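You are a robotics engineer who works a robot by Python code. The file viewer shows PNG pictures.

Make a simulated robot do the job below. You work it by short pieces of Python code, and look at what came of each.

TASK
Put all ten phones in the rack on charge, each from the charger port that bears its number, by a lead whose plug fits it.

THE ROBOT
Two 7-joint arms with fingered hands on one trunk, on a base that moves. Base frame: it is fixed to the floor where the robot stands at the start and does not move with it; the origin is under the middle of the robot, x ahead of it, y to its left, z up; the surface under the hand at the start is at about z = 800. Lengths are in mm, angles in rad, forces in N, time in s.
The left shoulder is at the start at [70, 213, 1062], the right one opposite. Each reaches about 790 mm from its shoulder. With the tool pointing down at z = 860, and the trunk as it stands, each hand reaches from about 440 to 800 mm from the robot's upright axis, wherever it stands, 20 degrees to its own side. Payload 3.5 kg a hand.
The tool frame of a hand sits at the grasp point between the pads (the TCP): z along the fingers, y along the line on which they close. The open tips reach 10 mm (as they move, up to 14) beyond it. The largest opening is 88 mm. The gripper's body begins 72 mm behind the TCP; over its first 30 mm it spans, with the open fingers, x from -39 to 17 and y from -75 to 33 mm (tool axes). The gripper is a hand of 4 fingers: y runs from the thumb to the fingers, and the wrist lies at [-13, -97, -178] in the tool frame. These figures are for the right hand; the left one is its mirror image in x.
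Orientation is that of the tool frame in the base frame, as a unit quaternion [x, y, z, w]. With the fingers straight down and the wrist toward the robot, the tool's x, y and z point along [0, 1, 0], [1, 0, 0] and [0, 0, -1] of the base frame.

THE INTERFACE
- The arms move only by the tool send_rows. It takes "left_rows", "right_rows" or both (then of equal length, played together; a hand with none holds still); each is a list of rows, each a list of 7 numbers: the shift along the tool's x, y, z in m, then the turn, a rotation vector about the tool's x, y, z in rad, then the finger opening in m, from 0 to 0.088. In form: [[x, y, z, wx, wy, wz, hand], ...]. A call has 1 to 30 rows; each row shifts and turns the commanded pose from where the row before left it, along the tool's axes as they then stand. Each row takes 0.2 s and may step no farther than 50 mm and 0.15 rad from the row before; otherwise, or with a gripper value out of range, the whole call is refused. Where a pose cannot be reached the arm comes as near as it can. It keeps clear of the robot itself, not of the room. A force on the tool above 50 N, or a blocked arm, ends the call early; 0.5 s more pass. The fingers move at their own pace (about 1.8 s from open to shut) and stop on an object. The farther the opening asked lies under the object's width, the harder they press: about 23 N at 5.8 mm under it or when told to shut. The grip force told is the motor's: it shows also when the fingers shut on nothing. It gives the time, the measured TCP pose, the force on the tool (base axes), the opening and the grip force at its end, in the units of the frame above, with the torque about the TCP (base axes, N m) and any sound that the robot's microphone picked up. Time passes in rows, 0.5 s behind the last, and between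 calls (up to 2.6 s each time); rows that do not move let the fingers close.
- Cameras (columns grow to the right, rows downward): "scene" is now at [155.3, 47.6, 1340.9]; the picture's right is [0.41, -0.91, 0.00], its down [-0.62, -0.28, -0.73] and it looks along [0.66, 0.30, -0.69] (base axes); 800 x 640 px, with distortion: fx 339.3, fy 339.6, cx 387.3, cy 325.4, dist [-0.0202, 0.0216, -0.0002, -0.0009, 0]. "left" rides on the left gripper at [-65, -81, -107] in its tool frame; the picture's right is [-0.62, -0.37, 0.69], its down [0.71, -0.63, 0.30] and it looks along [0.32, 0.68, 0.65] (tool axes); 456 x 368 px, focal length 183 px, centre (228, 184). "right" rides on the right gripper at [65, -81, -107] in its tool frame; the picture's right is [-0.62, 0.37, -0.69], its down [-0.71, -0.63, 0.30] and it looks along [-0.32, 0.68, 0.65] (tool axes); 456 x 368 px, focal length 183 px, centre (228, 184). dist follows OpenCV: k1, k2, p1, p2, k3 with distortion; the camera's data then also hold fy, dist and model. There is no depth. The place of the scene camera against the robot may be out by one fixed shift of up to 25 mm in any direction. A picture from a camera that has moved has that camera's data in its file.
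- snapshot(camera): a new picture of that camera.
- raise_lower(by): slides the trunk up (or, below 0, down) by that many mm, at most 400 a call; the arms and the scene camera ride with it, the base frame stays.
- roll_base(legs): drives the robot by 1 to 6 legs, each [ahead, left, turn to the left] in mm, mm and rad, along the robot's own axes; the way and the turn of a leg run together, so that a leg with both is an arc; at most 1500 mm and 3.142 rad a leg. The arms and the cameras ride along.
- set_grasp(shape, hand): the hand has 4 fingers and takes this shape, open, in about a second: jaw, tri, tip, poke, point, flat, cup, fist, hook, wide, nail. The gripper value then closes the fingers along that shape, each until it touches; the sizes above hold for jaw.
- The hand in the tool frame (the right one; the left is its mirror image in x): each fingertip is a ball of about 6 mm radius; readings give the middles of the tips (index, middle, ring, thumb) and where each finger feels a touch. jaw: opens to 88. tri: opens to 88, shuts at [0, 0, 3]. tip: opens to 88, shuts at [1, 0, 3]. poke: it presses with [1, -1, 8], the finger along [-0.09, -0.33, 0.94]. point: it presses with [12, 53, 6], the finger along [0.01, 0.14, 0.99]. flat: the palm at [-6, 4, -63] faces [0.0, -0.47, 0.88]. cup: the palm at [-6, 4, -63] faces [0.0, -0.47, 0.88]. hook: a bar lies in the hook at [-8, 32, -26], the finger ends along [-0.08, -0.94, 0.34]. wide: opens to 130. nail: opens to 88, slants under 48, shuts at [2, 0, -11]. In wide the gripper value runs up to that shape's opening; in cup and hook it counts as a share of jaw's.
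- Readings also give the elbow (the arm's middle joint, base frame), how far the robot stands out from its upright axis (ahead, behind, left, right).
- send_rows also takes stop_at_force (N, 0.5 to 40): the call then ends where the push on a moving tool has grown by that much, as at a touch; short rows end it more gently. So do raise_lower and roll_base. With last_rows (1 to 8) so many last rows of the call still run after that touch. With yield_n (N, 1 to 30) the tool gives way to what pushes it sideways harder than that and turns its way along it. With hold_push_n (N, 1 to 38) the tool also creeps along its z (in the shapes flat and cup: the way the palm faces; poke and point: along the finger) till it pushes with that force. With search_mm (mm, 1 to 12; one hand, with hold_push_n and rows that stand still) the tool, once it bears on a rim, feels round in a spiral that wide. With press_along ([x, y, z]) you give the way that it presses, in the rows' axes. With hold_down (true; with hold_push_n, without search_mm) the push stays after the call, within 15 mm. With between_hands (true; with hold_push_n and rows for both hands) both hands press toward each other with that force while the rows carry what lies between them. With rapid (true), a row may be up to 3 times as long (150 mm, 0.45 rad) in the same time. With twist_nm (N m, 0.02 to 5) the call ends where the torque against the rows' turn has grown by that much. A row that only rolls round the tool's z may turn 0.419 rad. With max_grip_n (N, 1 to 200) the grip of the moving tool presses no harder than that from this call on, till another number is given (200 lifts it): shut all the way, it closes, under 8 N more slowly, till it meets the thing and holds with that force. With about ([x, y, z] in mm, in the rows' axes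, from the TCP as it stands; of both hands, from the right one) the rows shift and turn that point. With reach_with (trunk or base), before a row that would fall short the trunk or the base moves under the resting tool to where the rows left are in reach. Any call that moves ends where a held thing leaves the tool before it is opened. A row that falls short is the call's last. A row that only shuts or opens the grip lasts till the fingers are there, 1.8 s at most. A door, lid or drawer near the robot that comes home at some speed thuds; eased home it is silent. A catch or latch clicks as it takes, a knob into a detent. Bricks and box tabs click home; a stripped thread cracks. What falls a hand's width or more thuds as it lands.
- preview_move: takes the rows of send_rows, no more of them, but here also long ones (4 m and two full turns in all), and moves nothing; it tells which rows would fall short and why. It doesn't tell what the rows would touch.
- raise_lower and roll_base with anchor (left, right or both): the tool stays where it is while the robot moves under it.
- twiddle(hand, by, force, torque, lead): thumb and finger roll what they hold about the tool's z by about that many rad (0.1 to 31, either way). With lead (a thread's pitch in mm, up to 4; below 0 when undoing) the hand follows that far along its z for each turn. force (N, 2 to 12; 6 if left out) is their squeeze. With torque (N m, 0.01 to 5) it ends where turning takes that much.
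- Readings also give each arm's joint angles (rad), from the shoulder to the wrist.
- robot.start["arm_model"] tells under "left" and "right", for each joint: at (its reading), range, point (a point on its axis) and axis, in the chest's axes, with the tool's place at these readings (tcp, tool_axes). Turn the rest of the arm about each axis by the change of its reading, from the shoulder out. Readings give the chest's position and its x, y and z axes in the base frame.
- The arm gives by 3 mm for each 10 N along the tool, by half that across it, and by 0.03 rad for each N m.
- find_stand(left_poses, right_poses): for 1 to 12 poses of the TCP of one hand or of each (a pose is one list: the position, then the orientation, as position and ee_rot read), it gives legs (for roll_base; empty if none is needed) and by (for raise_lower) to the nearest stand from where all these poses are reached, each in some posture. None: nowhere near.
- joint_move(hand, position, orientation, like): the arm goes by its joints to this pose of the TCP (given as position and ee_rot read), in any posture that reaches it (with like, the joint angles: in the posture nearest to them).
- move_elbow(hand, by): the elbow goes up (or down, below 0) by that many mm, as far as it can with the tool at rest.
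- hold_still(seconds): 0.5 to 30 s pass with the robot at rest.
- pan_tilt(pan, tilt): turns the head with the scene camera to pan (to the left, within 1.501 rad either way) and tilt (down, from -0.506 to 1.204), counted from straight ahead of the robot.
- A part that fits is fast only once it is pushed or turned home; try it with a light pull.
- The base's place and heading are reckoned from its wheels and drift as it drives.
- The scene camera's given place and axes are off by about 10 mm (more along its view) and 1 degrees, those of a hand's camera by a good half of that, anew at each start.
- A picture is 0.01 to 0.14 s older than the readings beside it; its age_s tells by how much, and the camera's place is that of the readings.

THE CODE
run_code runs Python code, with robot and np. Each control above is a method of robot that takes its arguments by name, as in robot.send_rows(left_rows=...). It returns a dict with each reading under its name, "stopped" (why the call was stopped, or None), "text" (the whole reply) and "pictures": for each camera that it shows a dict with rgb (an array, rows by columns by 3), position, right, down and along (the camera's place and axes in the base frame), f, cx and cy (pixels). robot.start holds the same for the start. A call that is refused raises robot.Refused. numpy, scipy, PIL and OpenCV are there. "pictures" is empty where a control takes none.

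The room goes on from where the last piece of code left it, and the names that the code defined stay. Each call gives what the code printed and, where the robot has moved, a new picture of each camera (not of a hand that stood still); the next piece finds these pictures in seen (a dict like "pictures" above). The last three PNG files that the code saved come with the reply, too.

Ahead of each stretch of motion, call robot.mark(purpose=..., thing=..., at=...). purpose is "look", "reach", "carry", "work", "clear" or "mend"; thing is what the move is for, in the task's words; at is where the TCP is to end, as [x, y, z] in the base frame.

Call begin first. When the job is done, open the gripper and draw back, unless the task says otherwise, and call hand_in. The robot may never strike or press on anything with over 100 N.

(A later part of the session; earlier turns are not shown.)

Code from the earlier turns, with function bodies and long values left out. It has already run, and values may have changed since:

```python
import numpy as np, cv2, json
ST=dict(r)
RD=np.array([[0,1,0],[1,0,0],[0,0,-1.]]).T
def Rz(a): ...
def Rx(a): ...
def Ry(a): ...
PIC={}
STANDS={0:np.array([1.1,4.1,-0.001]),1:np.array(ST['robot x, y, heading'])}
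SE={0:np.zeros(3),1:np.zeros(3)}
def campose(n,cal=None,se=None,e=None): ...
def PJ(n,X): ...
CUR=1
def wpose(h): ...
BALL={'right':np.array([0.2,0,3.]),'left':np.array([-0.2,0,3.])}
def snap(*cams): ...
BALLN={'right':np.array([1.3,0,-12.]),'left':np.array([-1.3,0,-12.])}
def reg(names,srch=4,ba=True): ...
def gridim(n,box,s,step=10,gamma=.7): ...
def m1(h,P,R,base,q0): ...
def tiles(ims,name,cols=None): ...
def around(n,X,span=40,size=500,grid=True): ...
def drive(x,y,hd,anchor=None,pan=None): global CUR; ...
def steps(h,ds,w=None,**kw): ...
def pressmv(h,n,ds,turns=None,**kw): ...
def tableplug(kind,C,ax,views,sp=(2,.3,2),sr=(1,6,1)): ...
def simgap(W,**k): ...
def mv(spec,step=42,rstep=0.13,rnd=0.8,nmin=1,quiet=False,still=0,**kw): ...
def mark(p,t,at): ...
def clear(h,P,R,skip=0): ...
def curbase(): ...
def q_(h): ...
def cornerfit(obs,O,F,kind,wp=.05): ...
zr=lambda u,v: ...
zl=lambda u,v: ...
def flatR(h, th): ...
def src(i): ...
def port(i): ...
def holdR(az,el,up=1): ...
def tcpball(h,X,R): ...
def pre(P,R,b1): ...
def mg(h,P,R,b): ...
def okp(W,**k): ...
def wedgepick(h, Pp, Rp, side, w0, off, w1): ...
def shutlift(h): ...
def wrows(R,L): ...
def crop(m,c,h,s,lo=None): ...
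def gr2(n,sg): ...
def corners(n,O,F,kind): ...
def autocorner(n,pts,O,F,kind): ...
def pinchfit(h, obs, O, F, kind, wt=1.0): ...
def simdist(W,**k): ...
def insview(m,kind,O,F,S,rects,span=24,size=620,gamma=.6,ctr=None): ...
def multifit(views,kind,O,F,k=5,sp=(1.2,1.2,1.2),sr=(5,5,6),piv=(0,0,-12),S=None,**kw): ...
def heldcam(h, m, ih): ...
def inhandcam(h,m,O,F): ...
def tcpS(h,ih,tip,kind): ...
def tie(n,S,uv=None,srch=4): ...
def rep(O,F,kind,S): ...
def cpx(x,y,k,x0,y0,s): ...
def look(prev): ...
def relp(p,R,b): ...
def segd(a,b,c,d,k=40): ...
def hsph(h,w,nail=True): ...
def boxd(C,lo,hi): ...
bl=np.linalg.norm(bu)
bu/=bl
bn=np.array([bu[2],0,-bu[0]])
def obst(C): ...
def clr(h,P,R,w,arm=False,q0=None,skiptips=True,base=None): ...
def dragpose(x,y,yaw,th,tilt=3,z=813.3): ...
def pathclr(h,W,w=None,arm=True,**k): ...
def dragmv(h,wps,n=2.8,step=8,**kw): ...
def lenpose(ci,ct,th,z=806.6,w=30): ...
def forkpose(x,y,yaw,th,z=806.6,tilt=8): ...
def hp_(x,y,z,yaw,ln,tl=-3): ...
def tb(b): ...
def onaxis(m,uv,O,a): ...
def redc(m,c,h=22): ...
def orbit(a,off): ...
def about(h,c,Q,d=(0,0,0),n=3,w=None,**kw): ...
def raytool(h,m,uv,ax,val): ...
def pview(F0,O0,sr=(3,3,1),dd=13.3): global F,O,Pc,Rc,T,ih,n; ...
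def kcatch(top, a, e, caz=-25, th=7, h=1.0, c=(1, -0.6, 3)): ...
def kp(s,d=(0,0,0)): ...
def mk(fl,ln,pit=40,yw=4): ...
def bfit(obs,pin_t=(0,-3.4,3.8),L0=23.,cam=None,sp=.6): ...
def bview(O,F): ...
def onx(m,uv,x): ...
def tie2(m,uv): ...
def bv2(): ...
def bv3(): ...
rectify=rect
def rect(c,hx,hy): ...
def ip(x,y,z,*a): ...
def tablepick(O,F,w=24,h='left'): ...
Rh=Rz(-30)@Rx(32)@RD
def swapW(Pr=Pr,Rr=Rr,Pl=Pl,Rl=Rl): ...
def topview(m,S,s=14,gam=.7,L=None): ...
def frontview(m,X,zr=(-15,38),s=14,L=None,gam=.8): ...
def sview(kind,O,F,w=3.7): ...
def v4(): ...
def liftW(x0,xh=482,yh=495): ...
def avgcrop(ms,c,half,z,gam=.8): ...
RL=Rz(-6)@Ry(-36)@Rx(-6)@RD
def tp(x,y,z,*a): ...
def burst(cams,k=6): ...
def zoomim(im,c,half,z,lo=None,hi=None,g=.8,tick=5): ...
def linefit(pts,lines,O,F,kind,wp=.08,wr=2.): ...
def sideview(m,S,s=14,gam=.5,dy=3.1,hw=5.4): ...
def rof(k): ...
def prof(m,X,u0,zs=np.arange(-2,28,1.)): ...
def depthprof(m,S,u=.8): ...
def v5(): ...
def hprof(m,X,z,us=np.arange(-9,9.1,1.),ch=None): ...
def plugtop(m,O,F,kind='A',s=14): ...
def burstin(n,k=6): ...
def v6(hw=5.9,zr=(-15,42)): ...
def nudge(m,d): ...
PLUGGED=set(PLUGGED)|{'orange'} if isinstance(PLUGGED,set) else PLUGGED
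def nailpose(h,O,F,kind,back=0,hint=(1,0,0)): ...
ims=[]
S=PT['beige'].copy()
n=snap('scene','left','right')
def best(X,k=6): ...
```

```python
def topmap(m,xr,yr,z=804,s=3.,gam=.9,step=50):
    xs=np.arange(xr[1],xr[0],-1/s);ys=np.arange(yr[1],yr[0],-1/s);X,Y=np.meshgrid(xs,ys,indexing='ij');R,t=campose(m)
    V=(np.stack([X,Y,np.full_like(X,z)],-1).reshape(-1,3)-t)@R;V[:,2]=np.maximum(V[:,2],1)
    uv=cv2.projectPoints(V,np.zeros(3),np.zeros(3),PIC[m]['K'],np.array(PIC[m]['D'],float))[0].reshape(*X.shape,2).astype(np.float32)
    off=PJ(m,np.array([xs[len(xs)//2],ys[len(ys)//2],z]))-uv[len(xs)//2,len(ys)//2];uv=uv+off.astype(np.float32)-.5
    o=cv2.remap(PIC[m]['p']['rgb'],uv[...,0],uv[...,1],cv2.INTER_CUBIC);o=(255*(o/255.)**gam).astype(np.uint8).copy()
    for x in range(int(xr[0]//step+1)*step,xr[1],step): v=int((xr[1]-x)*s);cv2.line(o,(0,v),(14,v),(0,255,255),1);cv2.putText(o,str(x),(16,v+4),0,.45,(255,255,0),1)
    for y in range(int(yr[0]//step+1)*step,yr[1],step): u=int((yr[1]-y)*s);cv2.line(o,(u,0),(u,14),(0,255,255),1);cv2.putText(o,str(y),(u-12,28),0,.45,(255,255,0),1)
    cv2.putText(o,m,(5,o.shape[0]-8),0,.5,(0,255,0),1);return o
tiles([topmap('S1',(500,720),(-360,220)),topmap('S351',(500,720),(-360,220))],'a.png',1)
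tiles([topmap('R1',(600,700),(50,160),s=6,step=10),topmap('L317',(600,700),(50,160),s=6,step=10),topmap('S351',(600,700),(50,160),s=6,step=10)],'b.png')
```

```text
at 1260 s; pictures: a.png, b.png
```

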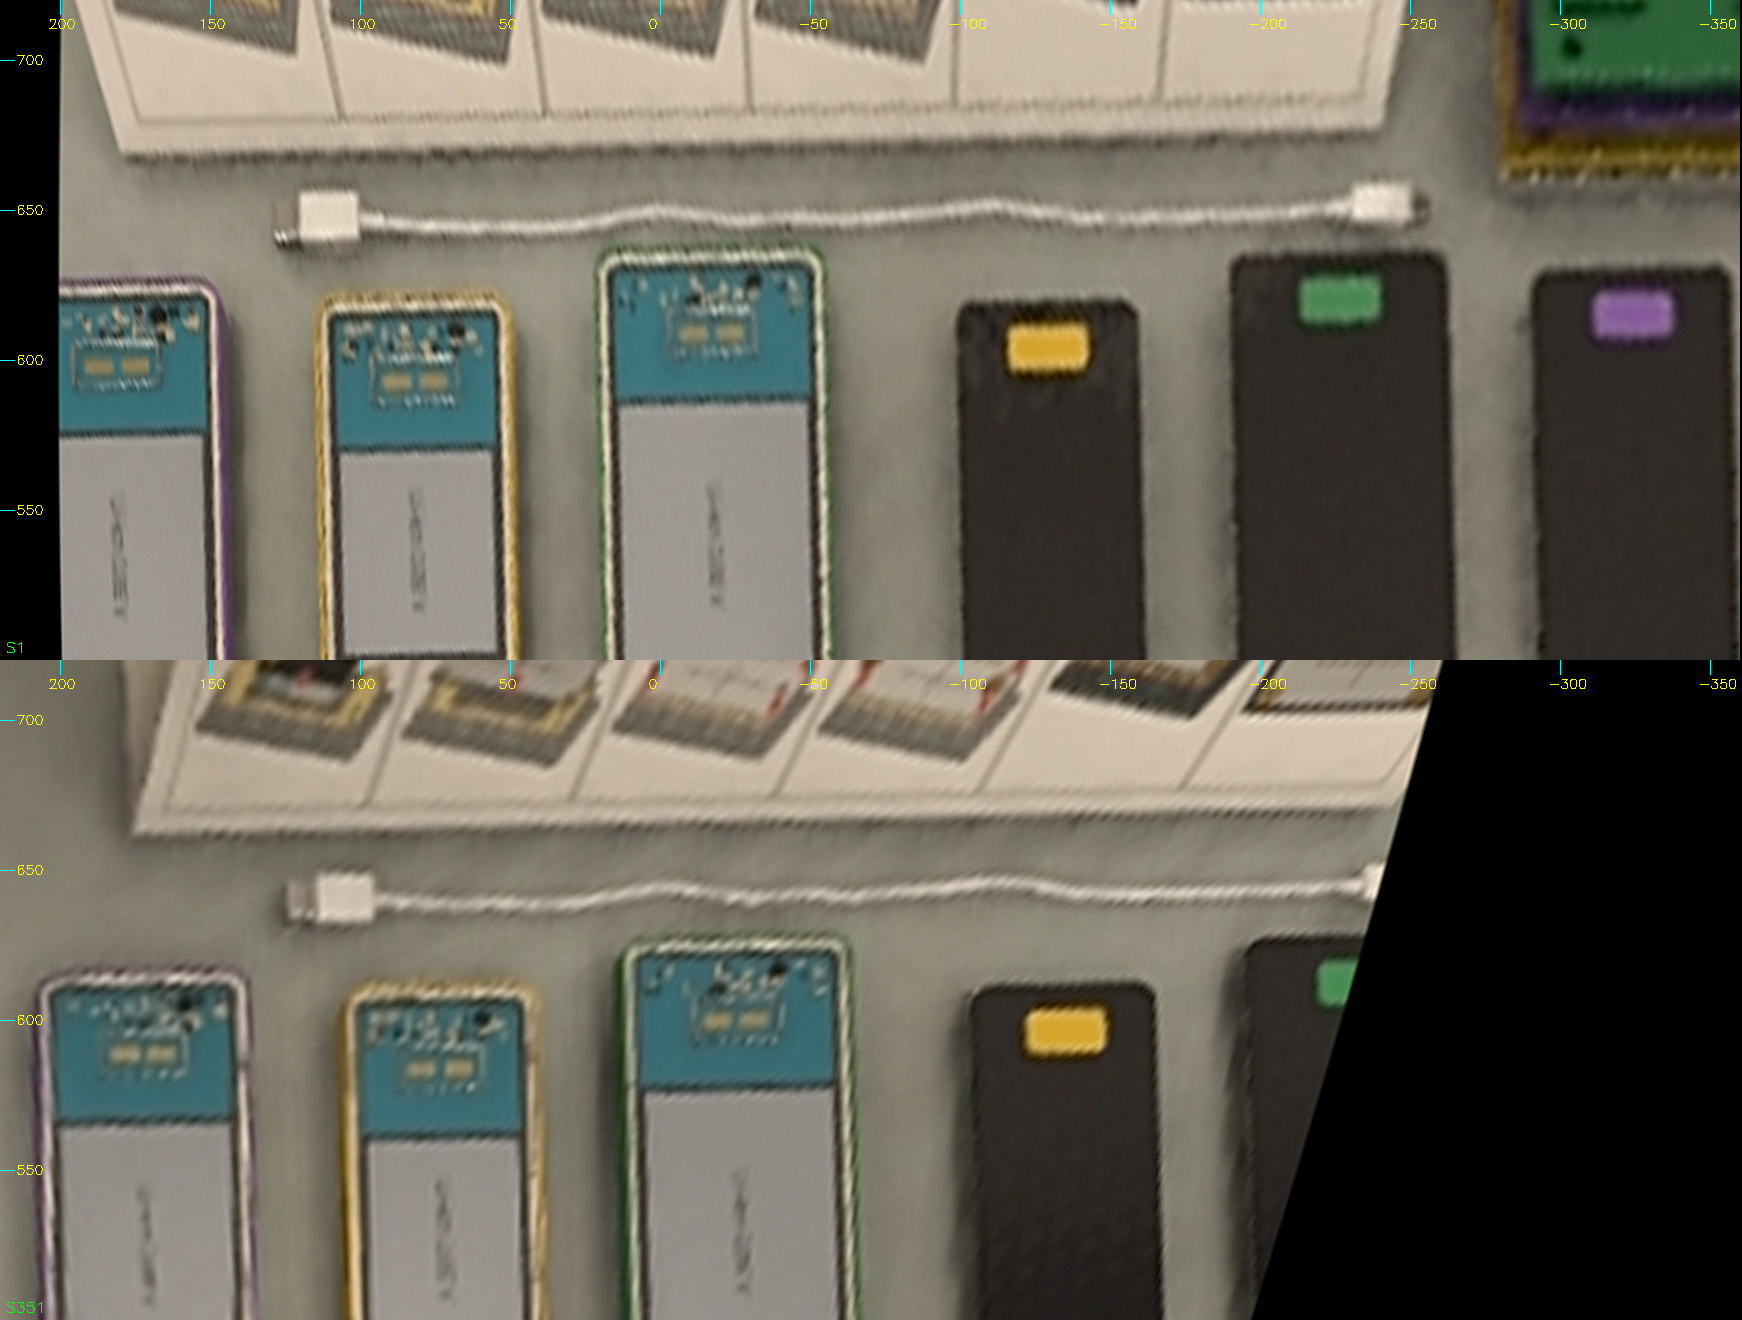

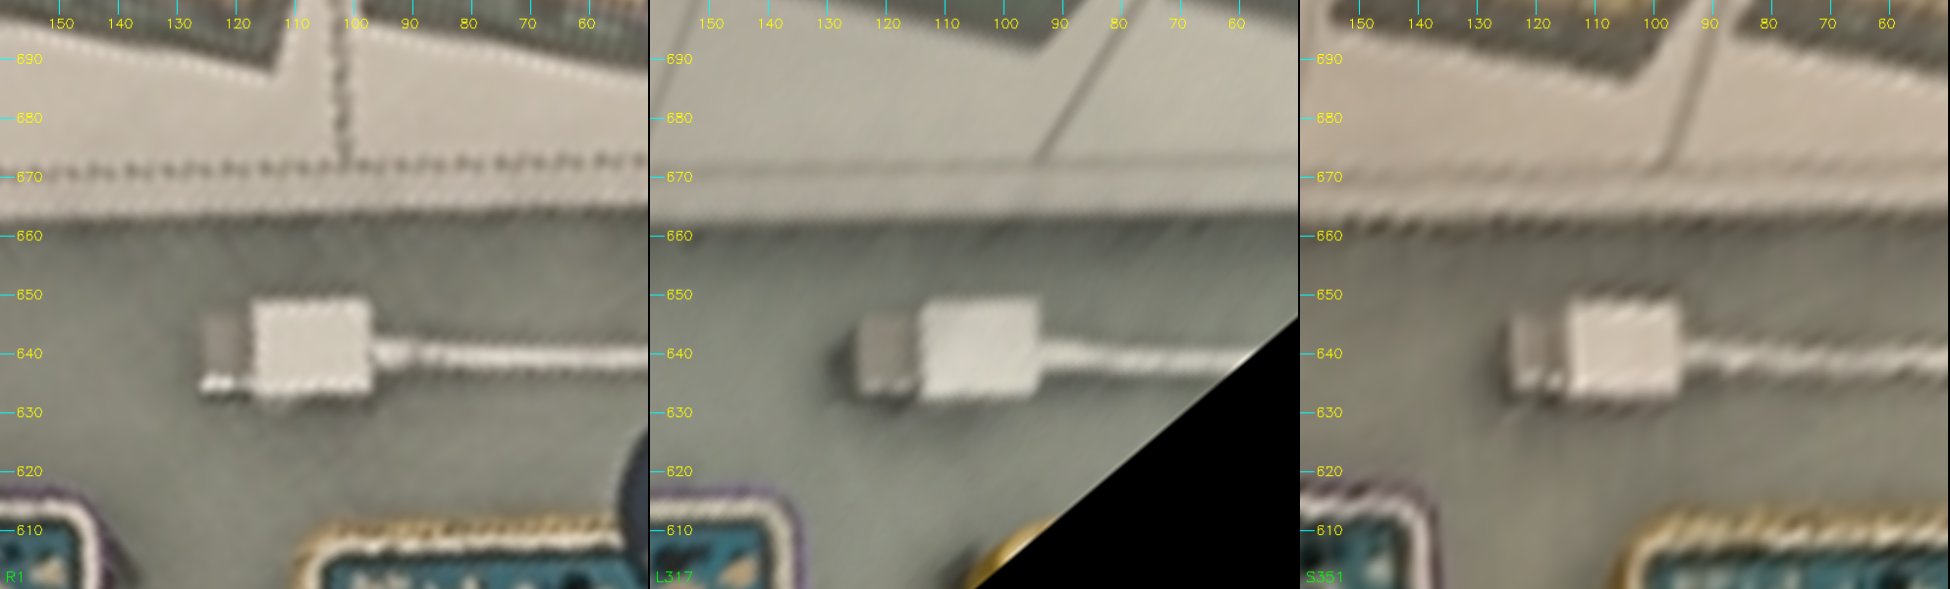

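```python
m='L405';P,R=PIC[m]['hands']['left']
L=[((y,-45),(y,20)) for y in range(-50,60,10)]+[((-50,z),(50,z)) for z in range(-40,30,10)]
im=rectify(m,P+R@[-2,0,0],R[:,1],-R[:,2],(-55,55),(-5,70),s=9,gam=.7,lines=[((y,-5),(y,70)) for y in range(-50,60,10)]+[((-55,z),(55,z)) for z in range(0,70,10)])
print(PIC[m]['st']['left_fingertips']);tiles([im,gridim(m,(150,135,270,280),6,10,gamma=.7)],'a.png')
```

```text
[[-2.0, 19.2, -10.6], [7.2, -3.0, -39.8], [20.9, -5.5, -46.4], [-0.6, -20.0, -12.0]]
at 1260 s; pictures: a.png
```

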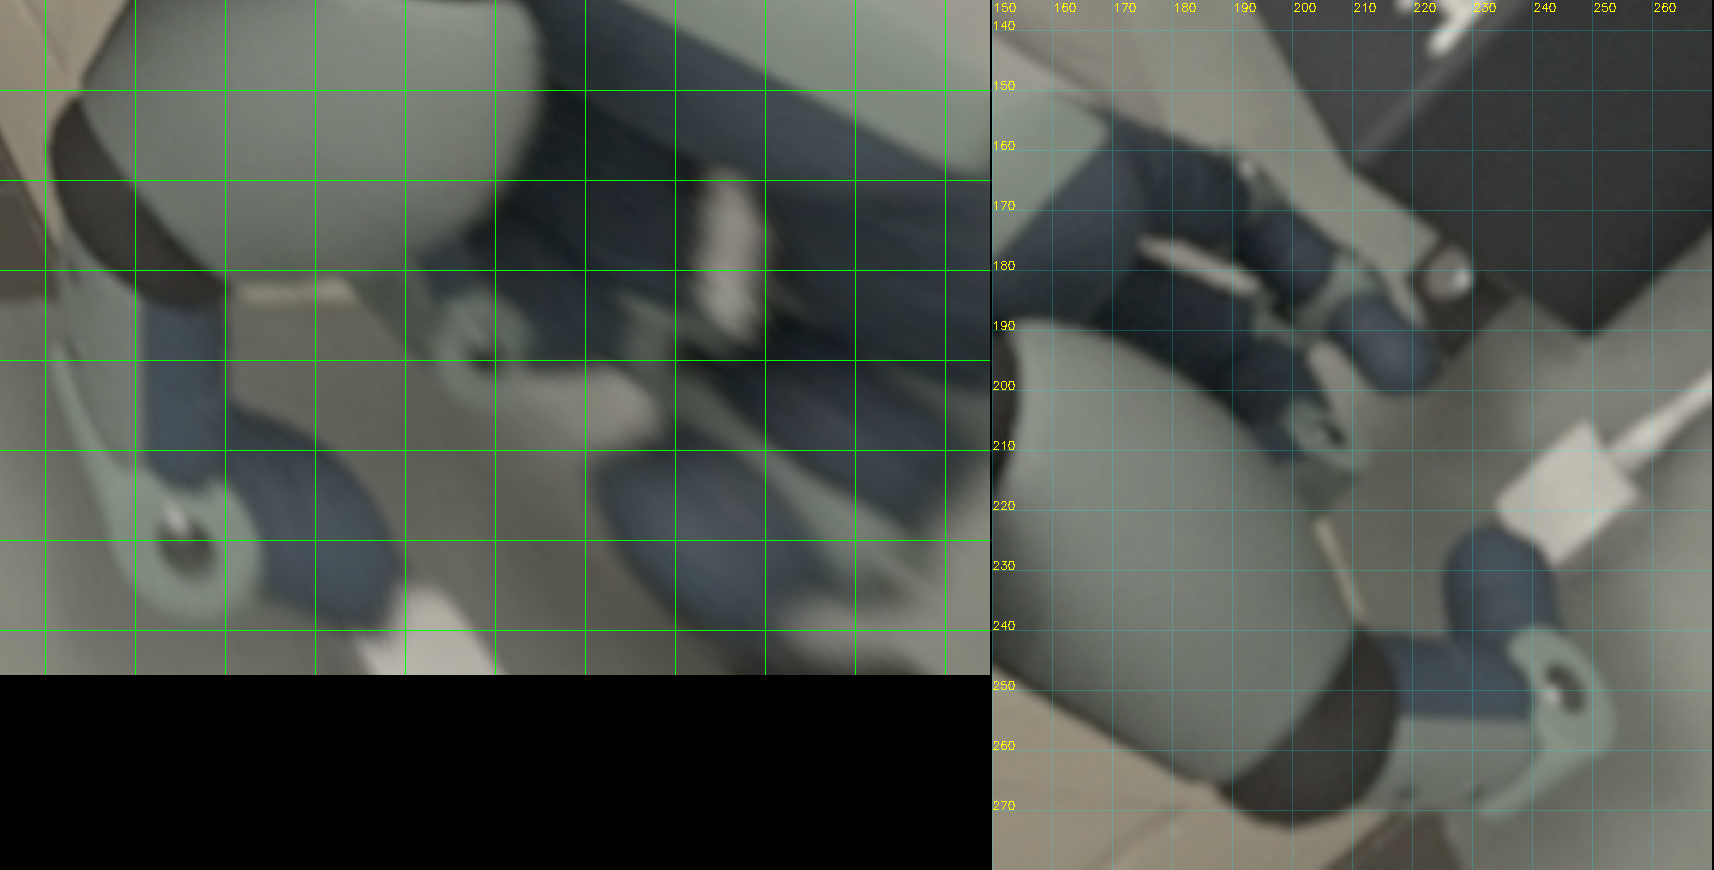

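```python
import inspect
r=steps('right',[[0,.2,-1.2],[0,0,-1.0],[0,0,0],[0,0,0],[0,0,0]])
print(ST['right_fingertips'])
```

```text
right [692.4 317.3 977.4] F [-0.2, 0.0, 0.5] w 4.3 g 13.9 t 1260.8  ['right_mean force: [0.74, -0.51, 0.16]', 'right_touch: [[1.3, 3.9, 3.3], -, -, [-0.3, -3.1, 1.6]]']
   moved [-1.41  0.49 -1.54]
[[0.9, 7.4, 2.6], [-7.2, -2.5, -49.4], [-21.0, -4.3, -54.9], [1.1, -6.8, 1.8]]
at 1261 s; pictures: scene
```

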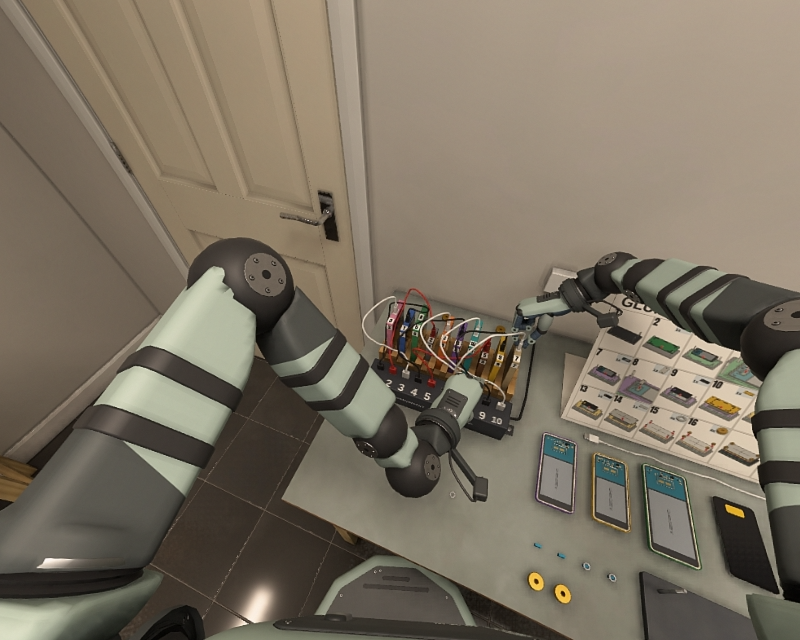

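```python
mark('clear','phone plug in phone 7',[660,290,1050])
r=steps('right',[[0,0,-.5],[0,0,0],[0,0,0]],w=11)
P,R=wpose('right');b=curbase()
mv({'right':[(P-14*R[:,2]+[1.5,0,0],R,12,8),(P-36*R[:,2]+[8,0,0],R,16,14)]},step=14)
n=snap('scene','left','right');reg(n)
tiles([around(n[0],np.array([680,317,990.]),70,600,False),around(n[2],np.array([680,317,990.]),70,600,False)],'a.png')
tiles([topmap(n[0],(520,720),(-300,260),s=2.4),topmap('S1',(520,720),(-300,260),s=2.4)],'b.png',1)
```

```text
right [692.1 317.2 977.1] F [0.0, -0.4, -1.0] w 9.1 g 0.1 t 1262.2  ['right_mean force: [-0.26, -0.53, 0.19]']
   moved [-0.3 -0.1 -0.3]
right [ 713.8  316.7 1010.1] F [0.5, 0.2, -0.9] w 17.3 g 0.1 t 1263.5  []
   err [ 1.7  1.3 -1.1] [ 0.  0. -0.] q [1.7, 0.5, 0.6, 0.8, -0.0, -1.3, -1.4]
snap ['S377', 'L428', 'R448']
{'S377': (8, array([-0.1,  0. , -0. ,  0.1, -0.5, -0. ])), 'L428': (8, array([-0. , -0.3,  0.6,  0.9,  0.4, -0.4])), 'R448': (1, array([ 0. , -0.4,  0.1,  0.4,  0.1,  0.3]))}
at 1263 s; pictures: scene, right, a.png, b.png
```

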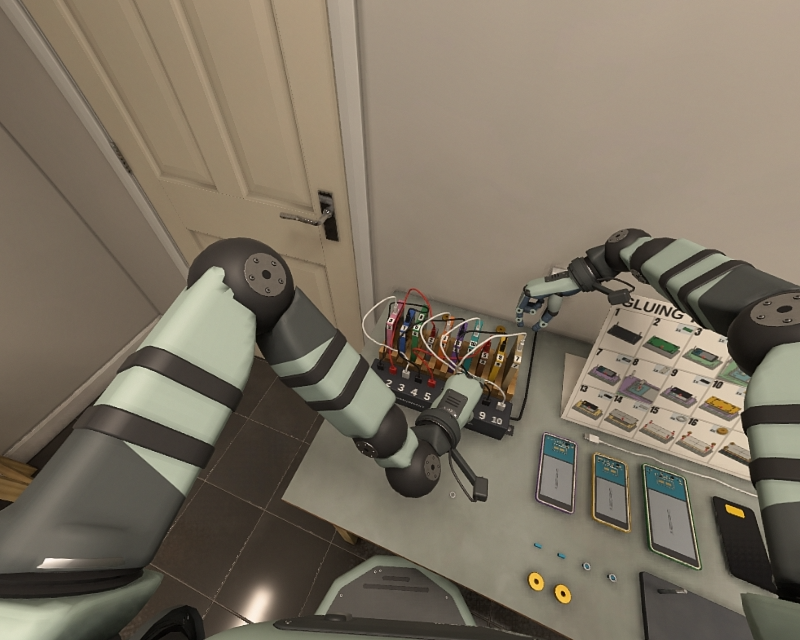

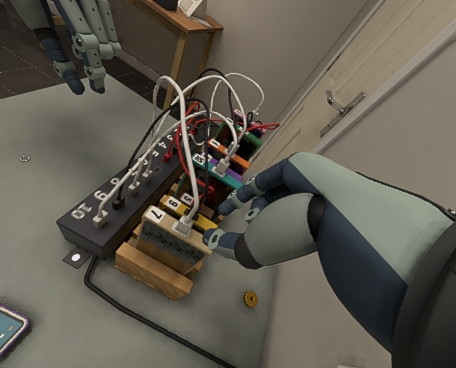

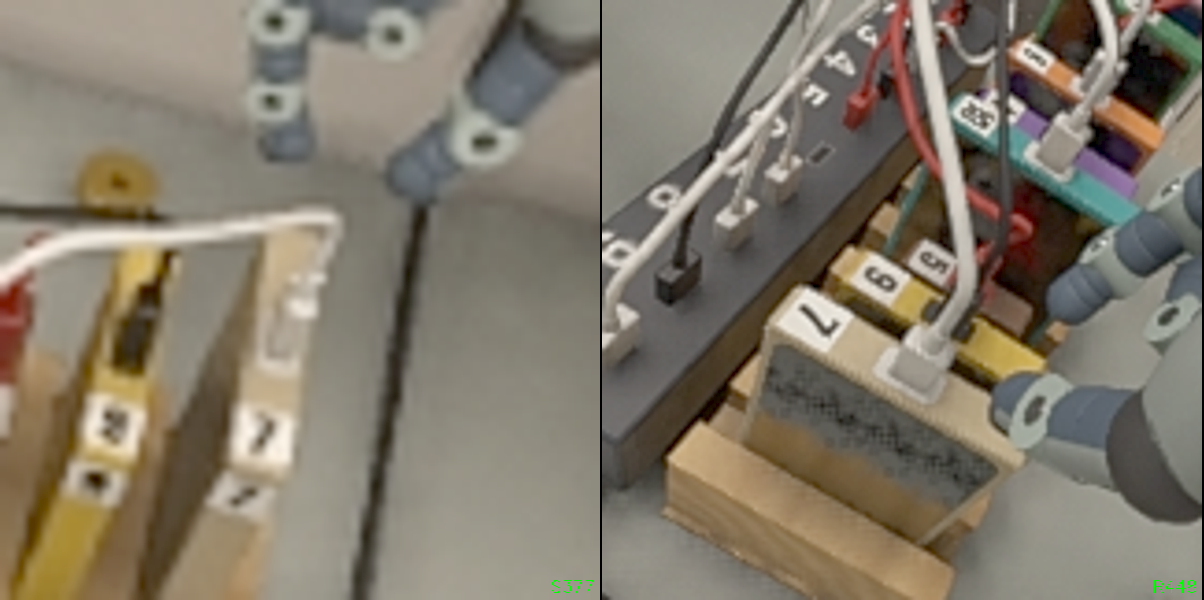

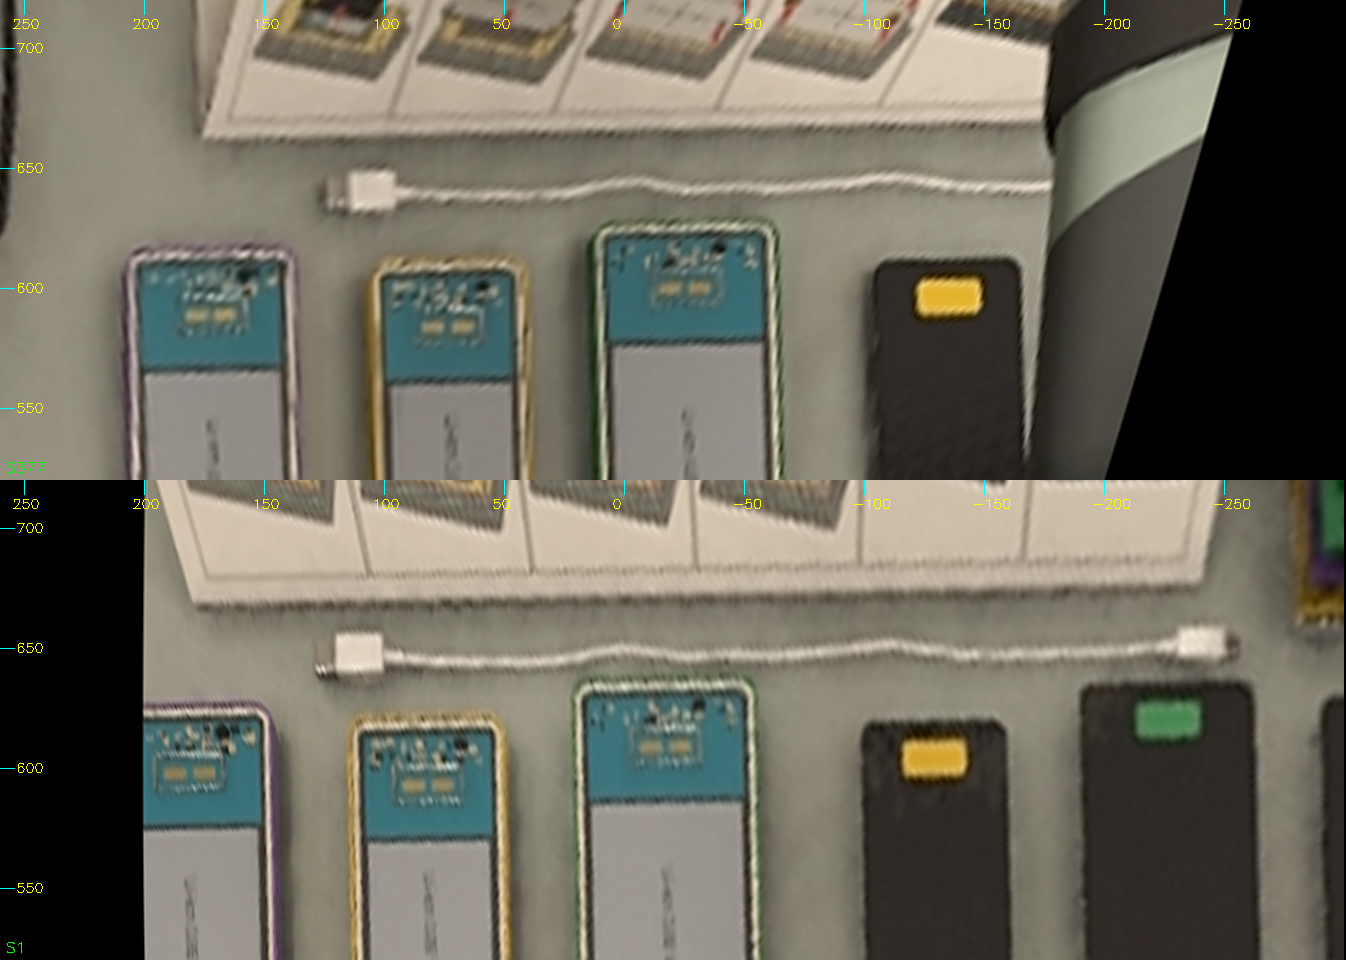

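```python
b=curbase();print(b,ST['robot x, y, heading'],STANDS[CUR],SE[CUR]);print({k:v for k,v in ST.items() if 'stands' in k or 'out' in k})
print(BALL,BALLN,Rh,RL,bl,bu,bn)
PA=np.array([640,106,809.])
def basefor(hd,dz=0,dx=0,dy=0):
    x,y,h=ST['robot x, y, heading'];c=np.array(ST['chest position']);rel=Rz(-np.degrees(h))@(c-[x,y,0]);p=Rz(hd)@rel+[x+dx,y+dy,dz];return [*p,hd]
for hd in(0,-5,-10,-15,-20,-25,-30,-35):
    print(hd,[[m1('left',PA,Rz(yw)@RD,basefor(hd,dz),q_('left')) for yw in(0,-8)] for dz in(0,-30,-60,-120)])
```

```text
[np.float64(97.5), np.float64(346.1), np.float64(1267.9), np.float64(20.28270594763114)] [93.3, 346.8, 0.354] [ 93.3  346.8    0.35] [-4.27 -1.85 -8.  ]
{'stands out': [659.0, 265.0, 270.0, 420.0], "right joints allow a turn about the tool's z of": [2.443, -0.175], "left joints allow a turn about the tool's z of": [0.175, -1.222]}
{'right': array([0.2, 0. , 3. ]), 'left': array([-0.2,  0. ,  3. ])} {'right': array([  1.3,   0. , -12. ]), 'left': array([ -1.3,   0. , -12. ])} [[ 0.42  0.87  0.26]
 [ 0.73 -0.5   0.46]
 [ 0.53  0.   -0.85]] [[ 0.17  0.8   0.57]
 [ 0.98 -0.08 -0.17]
 [-0.08  0.59 -0.8 ]] 301.1212380420883 [0.47 0.   0.88] [ 0.88  0.   -0.47]
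0 [[-45.0, -40.0], [-37.0, -32.0], [-31.0, -26.0], [-24.0, -19.0]]
-5 [[-30.0, -26.0], [-23.0, -18.0], [-17.0, -12.0], [-10.0, -4.0]]
-10 [[-17.0, -12.0], [-9.0, -4.0], [-3.0, 0.03], [0.04, 0.08]]
-15 [[-4.0, 0.05], [0.08, 0.15], [0.13, 0.18], [0.15, 0.2]]
-20 [[0.18, 0.24], [0.23, 0.28], [0.25, 0.31], [0.26, 0.29]]
-25 [[0.32, 0.38], [0.35, 0.41], [0.37, 0.42], [0.23, 0.32]]
-30 [[0.44, 0.5], [0.47, 0.51], [0.36, 0.44], [0.3, 0.39]]
-35 [[0.5, 0.57], [0.36, 0.5], [0.37, 0.49], [0.38, 0.46]]
at 1263 s; pictures: none, as the robot has not moved
```

```python
P,R=wpose('right');print(P,R.round(2))
W={'right':[(P+[6,-16,42],R,20,22),(np.array([680,262,1080.]),Rz(68)@RD,22),(np.array([600,262,1055.]),Rz(52)@RD,24),(np.array([542,305,1010.]),Rz(44)@Rx(8)@RD,24)],
   'left':[(np.array([503,450,1003.]),Rz(4)@Ry(-20)@RD,26),(np.array([492,525,1010.]),Rz(20)@Ry(-6)@RD,30)]}
simgap(W,step=30);pathclr('left',W,step=30);pathclr('right',W,step=30);print(okp(W,step=30))
tiles([PIC['S1']['p']['rgb']],'a.png')
```

```text
[ 713.88  316.8  1010.11] [[-0.94  0.   -0.35]
 [-0.01  1.    0.03]
 [ 0.35  0.03 -0.93]]
gaps [160, 171, 180, 185, 192, 201, 205, 189, 162, 140, 120, 104, 98]
['99', '99', '99', '99', '99', '99', '99', '99', '99', '99', '99', '99', '99']
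['59', '77', '68', '85', '99', '99', '99', '99', '99', '99', '95', '95', '98']
True
at 1263 s; pictures: scene, a.png
```

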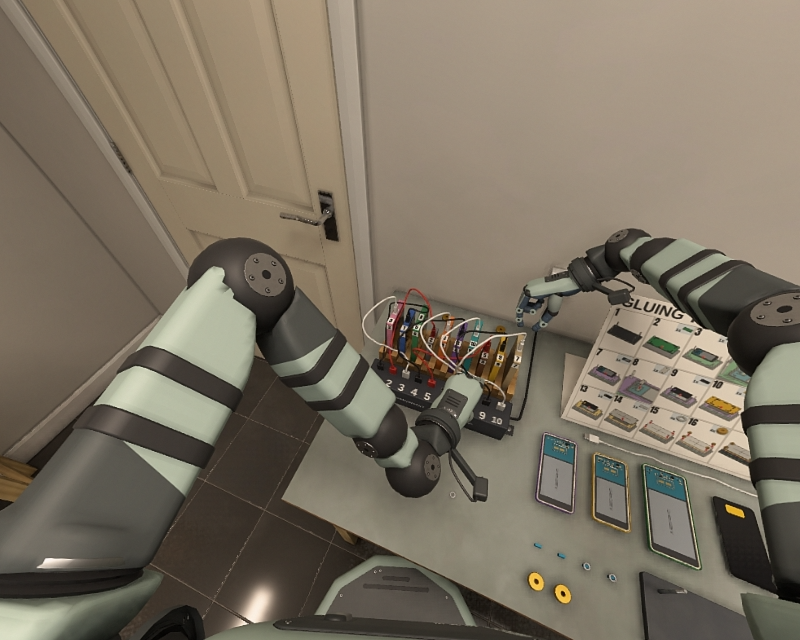

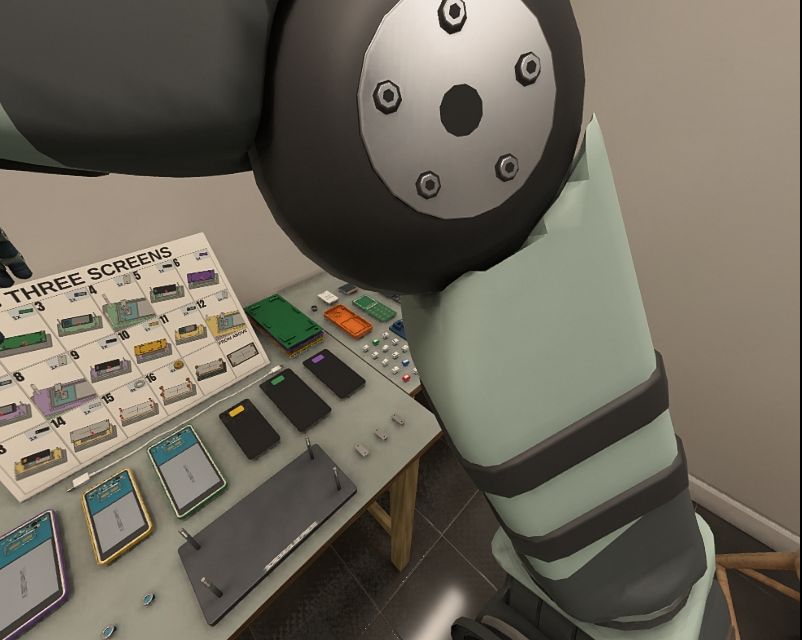

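```python
mark('reach','white lead for phone 6',[640,106,809])
r=mv(W,step=32)
x,y,h=ST['robot x, y, heading']
r=drive(x,y,-27)
n=snap('scene','left','right');reg(n,srch=14);reg(n)
print(SE[CUR],wpose('left'),wpose('right'))
tiles([topmap(n[0],(560,720),(-100,260),s=3.4)],'b.png',1)
```

```text
right [ 542.   305.3 1009.3] F [-0.4, -0.1, 0.5] w 24.9 g 0.0 t 1267.1  []
   err [-0.1  0.4 -1.1] [-0.1 -0.2 -0.2] q [2.4, 0.9, 0.3, 2.3, 0.2, 0.3, -0.9]
left [ 492.3  525.6 1009.6] F [-0.1, -0.7, 0.6] w 29.0 g 0.1 t 1267.1  []
   err [ 0.5  1.  -0.7] [-0.  -0.  -0.1] q [0.5, 0.3, 2.3, 2.2, 0.1, 1.8, -2.2]
left [498.2, 165.5, 1009.3] [0.856, 0.515, 0.027, 0.044] F [0.3, -0.3, 0.1] T [-0.02, 0.02, 0.01] w 29.0 g 0.1 q [0.496, 0.288, 2.278, 2.199, 0.059, 1.813, -2.185] elb [418.2, 484.6, 1026.0]
right [368.4, -17.8, 1007.9] [0.73, 0.68, 0.05, -0.045] F [0.2, -0.6, 0.9] T [-0.01, -0.01, 0.01] w 24.9 g 0.1 q [2.405, 0.866, 0.279, 2.332, 0.229, 0.312, -0.908] elb [88.7, -141.8, 1395.5]
t 1269.5 stopped None []
stand 7 [ 88.7  347.    -0.49]
snap ['S378', 'L429', 'R449']
{'S378': (7, array([ 0.6, -0.1, -0.1,  0.2,  4.5, -0.9])), 'L429': (3, array([-0.9,  0.4, -0.2, -0.7, -1.4,  0.7])), 'R449': (1, array([ 0. , -0.1, -0. ,  0.1,  0. ,  0.1]))}
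{'S378': (7, array([ 0.6, -0.1, -0.1,  0.2,  4.5, -0.9])), 'L429': (4, array([-0.9,  0.4, -0.1, -0.6, -1.3,  0.8])), 'R449': (1, array([ 0. , -0.1, -0. ,  0.1,  0. ,  0.1]))}
[-5.3  -4.2  14.56] (array([ 494.55,  167.4 , 1009.76]), array([[ 0.46,  0.88,  0.09],
       [ 0.89, -0.45, -0.05],
       [-0.  ,  0.11, -0.99]])) (array([ 368.67,  -17.6 , 1008.36]), array([[ 0.06,  1.  ,  0.01],
       [ 0.99, -0.06,  0.14],
       [ 0.14,  0.  , -0.99]]))
at 1270 s; pictures: scene, right, left, b.png
```

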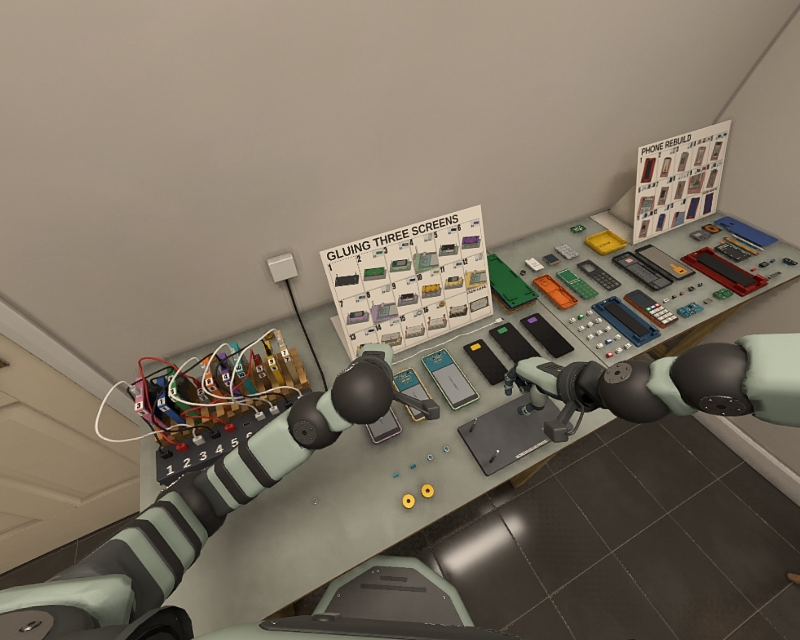

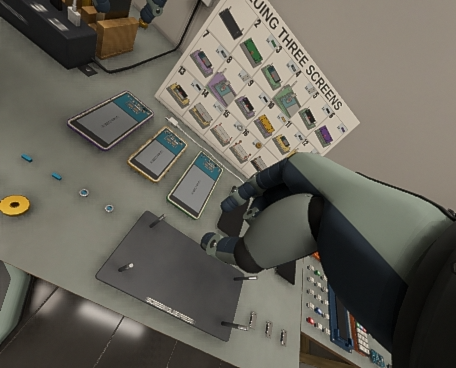

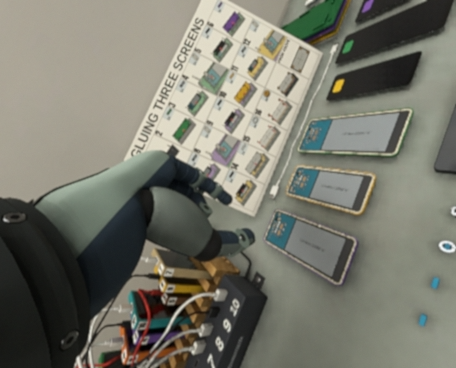

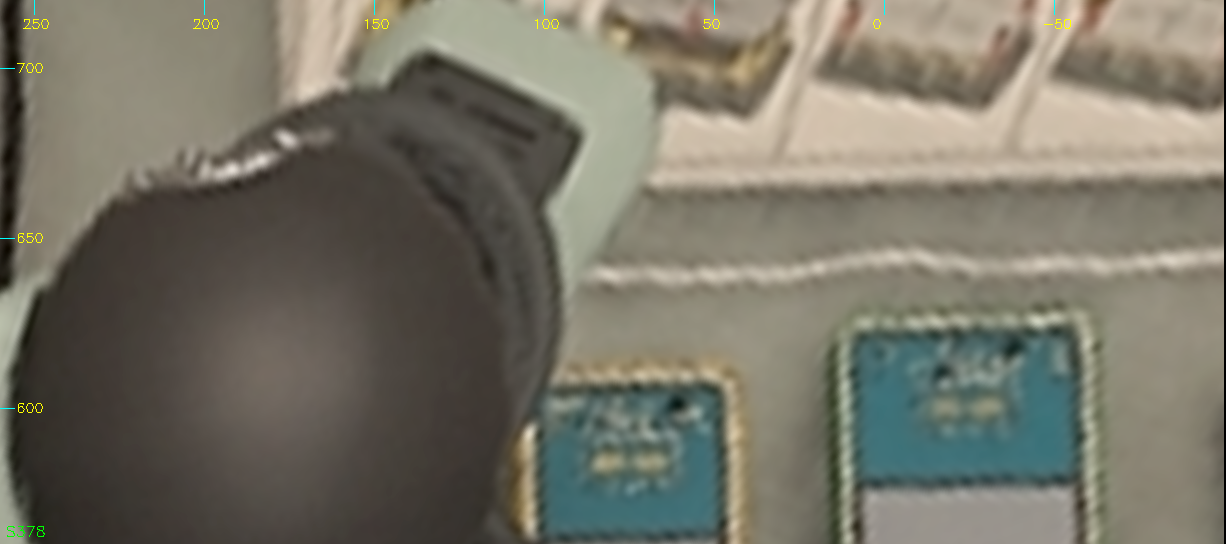

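```python
m=n[1];P,R=wpose('left')
im=rectify(m,P+R@[-2,0,0],R[:,1],-R[:,2],(-55,65),(-15,75),s=8,gam=.7,lines=[((y,-15),(y,75)) for y in range(-50,70,10)]+[((-55,z),(65,z)) for z in range(-10,80,10)])
print(ST['left_fingertips']);tiles([im,topmap(m,(590,690),(50,180),s=7,step=10)],'a.png')
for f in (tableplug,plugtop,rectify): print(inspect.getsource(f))
tt=[(PIC[m]['st']['left_fingertips'][0],PIC[m]['st']['left_fingertips'][3],PIC[m]['st'].get('left_width')) for m in PIC if m[0]=='L' and PIC[m]['st'].get('left_fingertips') and PIC[m]['st']['left_fingertips'][1][2]<-30 and PIC[m]['st']['left_fingertips'][0][2]>-3 and PIC[m]['st'].get('left_grip_force',1)<.5]
seen_={}
for a,b_,w in tt: seen_[round(w)]=(a,b_)
for w in sorted(seen_): print(w,seen_[w])
```

```text
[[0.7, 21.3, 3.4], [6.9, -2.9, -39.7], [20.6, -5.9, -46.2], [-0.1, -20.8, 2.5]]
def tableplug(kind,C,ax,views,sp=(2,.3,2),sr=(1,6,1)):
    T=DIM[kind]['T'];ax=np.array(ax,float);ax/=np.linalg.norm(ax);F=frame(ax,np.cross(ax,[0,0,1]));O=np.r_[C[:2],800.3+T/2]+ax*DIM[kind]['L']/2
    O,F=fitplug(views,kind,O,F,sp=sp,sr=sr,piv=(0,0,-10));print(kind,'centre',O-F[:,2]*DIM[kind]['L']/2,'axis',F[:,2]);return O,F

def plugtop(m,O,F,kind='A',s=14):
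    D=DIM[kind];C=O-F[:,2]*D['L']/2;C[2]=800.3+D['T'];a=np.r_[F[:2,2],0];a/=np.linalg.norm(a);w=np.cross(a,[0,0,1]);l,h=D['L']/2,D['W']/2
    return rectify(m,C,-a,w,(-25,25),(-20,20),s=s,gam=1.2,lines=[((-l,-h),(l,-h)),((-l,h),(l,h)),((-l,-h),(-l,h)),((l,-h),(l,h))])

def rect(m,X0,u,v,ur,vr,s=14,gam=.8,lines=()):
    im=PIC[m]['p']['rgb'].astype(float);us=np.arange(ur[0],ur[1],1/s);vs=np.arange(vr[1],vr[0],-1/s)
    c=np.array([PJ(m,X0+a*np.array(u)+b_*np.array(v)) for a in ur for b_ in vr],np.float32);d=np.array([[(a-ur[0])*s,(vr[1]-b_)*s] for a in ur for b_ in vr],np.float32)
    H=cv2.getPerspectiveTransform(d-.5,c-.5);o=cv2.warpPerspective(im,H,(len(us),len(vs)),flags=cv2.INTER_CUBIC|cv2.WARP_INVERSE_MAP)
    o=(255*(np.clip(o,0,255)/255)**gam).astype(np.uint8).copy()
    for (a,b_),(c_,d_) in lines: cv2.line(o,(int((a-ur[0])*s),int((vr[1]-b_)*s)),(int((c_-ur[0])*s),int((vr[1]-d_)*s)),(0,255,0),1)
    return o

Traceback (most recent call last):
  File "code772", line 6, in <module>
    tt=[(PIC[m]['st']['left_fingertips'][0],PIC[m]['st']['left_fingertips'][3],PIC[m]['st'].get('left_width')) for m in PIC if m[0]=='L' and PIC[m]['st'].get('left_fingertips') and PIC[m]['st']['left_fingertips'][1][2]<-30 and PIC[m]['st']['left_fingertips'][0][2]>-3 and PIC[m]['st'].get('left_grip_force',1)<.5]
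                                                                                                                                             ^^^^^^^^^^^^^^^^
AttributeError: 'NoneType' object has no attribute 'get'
at 1270 s; pictures: a.png
```

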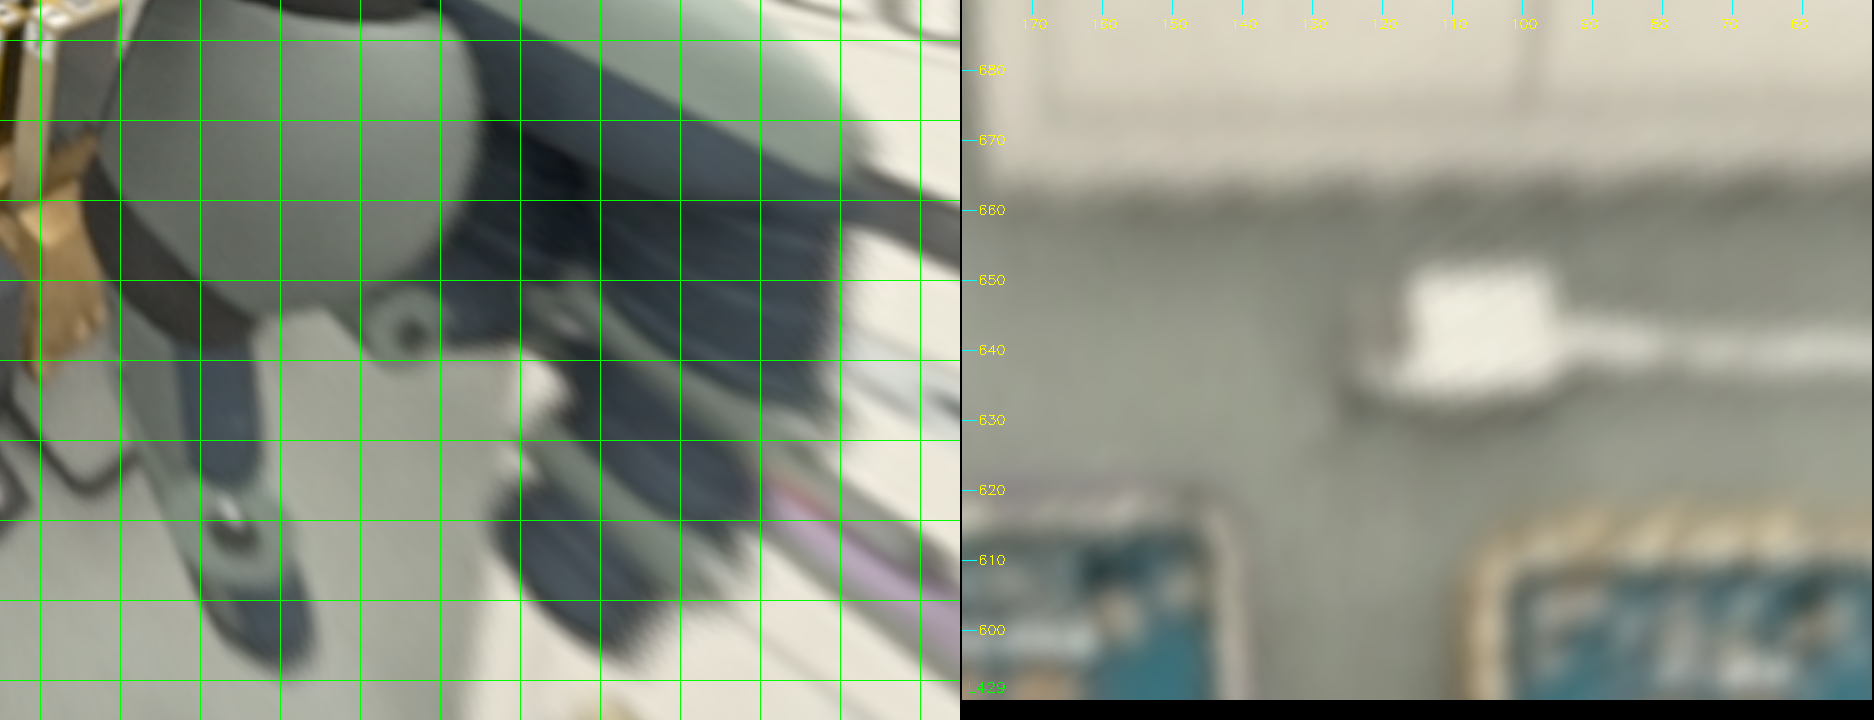

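```python
c=[]
for m in PIC:
    st=PIC[m].get('st')
    if not st: continue
    for h in('left','right'):
        t=st.get(h+'_fingertips')
        if not t or t[1][2]>-30 or t[0][2]<-2 or not(28<t[0][1]-t[3][1]<46) or PIC[m]['cam']==h: continue
        P,R=PIC[m]['hands'][h];Rc,tc=campose(m);v=P-tc;d=np.linalg.norm(v);p=PJ(m,P);H,Wd=PIC[m]['p']['rgb'].shape[:2]
        if (v@Rc)[2]>0 and 30<p[0]<Wd-30 and 30<p[1]<H-30 and abs(v@R[:,0])/d>.85: c.append((round(d/PIC[m]['K'][0,0],2),round(abs(v@R[:,0])/d,2),m,h,round(t[0][1]-t[3][1])))
c=sorted(c);print(c[:20])
ims=[]
for _,_,m,h,_ in c[:12:4]:
    P,R=PIC[m]['hands'][h]
    ims.append(rectify(m,P,R[:,1],-R[:,2],(-50,55),(-15,85),s=6,gam=.7,lines=[((y,-15),(y,85)) for y in range(-50,70,10)]+[((-55,z),(65,z)) for z in range(-10,90,10)]));print(m,h,PIC[m]['st'][h+'_fingertips'])
tiles(ims,'a.png')
```

```text
Traceback (most recent call last):
  File "code773", line 9, in <module>
    P,R=PIC[m]['hands'][h];Rc,tc=campose(m);v=P-tc;d=np.linalg.norm(v);p=PJ(m,P);H,Wd=PIC[m]['p']['rgb'].shape[:2]
        ~~~~~~^^^^^^^^^
KeyError: 'hands'
at 1270 s; pictures: none, as the robot has not moved
```

```python
c=[]
for m in PIC:
    st=PIC[m].get('st')
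    if not st or 'hands' not in PIC[m]: continue
    for h in('left','right'):
        t=st.get(h+'_fingertips')
        if not t or t[1][2]>-30 or t[0][2]<-2 or not(26<t[0][1]-t[3][1]<46) or PIC[m]['cam']==h: continue
        P,R=PIC[m]['hands'][h];Rc,tc=campose(m);v=P-tc;d=np.linalg.norm(v);p=PJ(m,P);H,Wd=PIC[m]['p']['rgb'].shape[:2]
        if (v@Rc)[2]>0 and 30<p[0]<Wd-30 and 30<p[1]<H-30 and abs(v@R[:,0])/d>.8: c.append((round(float(d/PIC[m]['K'][0,0]),2),round(float(abs(v@R[:,0])/d),2),m,h,round(t[0][1]-t[3][1])))
c=sorted(c);print(c[:24])
ims=[]
for _,_,m,h,_ in c[:18:3]:
    P,R=PIC[m]['hands'][h]
    ims.append(rectify(m,P,R[:,1],-R[:,2],(-50,55),(-15,85),s=5,gam=.7,lines=[((y,-15),(y,85)) for y in range(-50,70,10)]+[((-55,z),(65,z)) for z in range(-10,90,10)]));print(m,h,PIC[m]['st'][h+'_fingertips'])
tiles(ims,'a.png')
```

```text
[(0.66, 0.8, 'L145', 'right', 33), (0.66, 0.81, 'L144', 'right', 33), (0.74, 1.0, 'R47', 'left', 31), (0.75, 0.82, 'R262', 'left', 41), (0.75, 0.82, 'R263', 'left', 41), (0.75, 0.82, 'R36', 'left', 27), (0.75, 0.97, 'R46', 'left', 38), (0.77, 0.8, 'L143', 'right', 33), (0.77, 0.82, 'L162', 'right', 33), (0.78, 0.8, 'L142', 'right', 33), (0.8, 0.84, 'L141', 'right', 33), (0.87, 0.85, 'R31', 'left', 36), (1.05, 0.85, 'R32', 'left', 36), (1.05, 0.85, 'R33', 'left', 36), (1.07, 0.83, 'L120', 'right', 43), (1.07, 0.83, 'L121', 'right', 43), (1.08, 0.94, 'L265', 'right', 32), (1.16, 0.93, 'L264', 'right', 45), (1.19, 0.84, 'R75', 'left', 33), (1.35, 0.91, 'R210', 'left', 34), (1.36, 0.91, 'R211', 'left', 34), (1.37, 0.91, 'R208', 'left', 34), (1.37, 0.91, 'R209', 'left', 34), (1.38, 0.9, 'R207', 'left', 34)]
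L145 right [[0.7, 15.9, 4.2], [-6.9, -3.8, -39.9], [-20.3, -5.8, -46.5], [-0.6, -17.3, 1.1]]
R262 left [[0.2, 20.1, 3.3], [7.0, -3.0, -39.7], [21.5, -6.4, -47.3], [0.2, -20.6, 2.7]]
R46 left [[0.3, 19.9, 3.8], [8.5, -2.6, -39.0], [20.8, -5.8, -45.9], [-0.1, -17.9, 3.3]]
L142 right [[0.7, 15.9, 4.2], [-6.9, -3.8, -39.9], [-20.3, -5.8, -46.5], [-0.6, -17.3, 1.1]]
R32 left [[0.3, 18.1, 2.8], [7.4, -2.9, -38.6], [20.9, -5.7, -47.0], [0.1, -18.3, 1.4]]
L121 right [[0.0, 21.3, 2.9], [-7.6, -2.6, -40.1], [-20.8, -6.1, -45.6], [-0.5, -21.4, 2.3]]
at 1270 s; pictures: a.png
```

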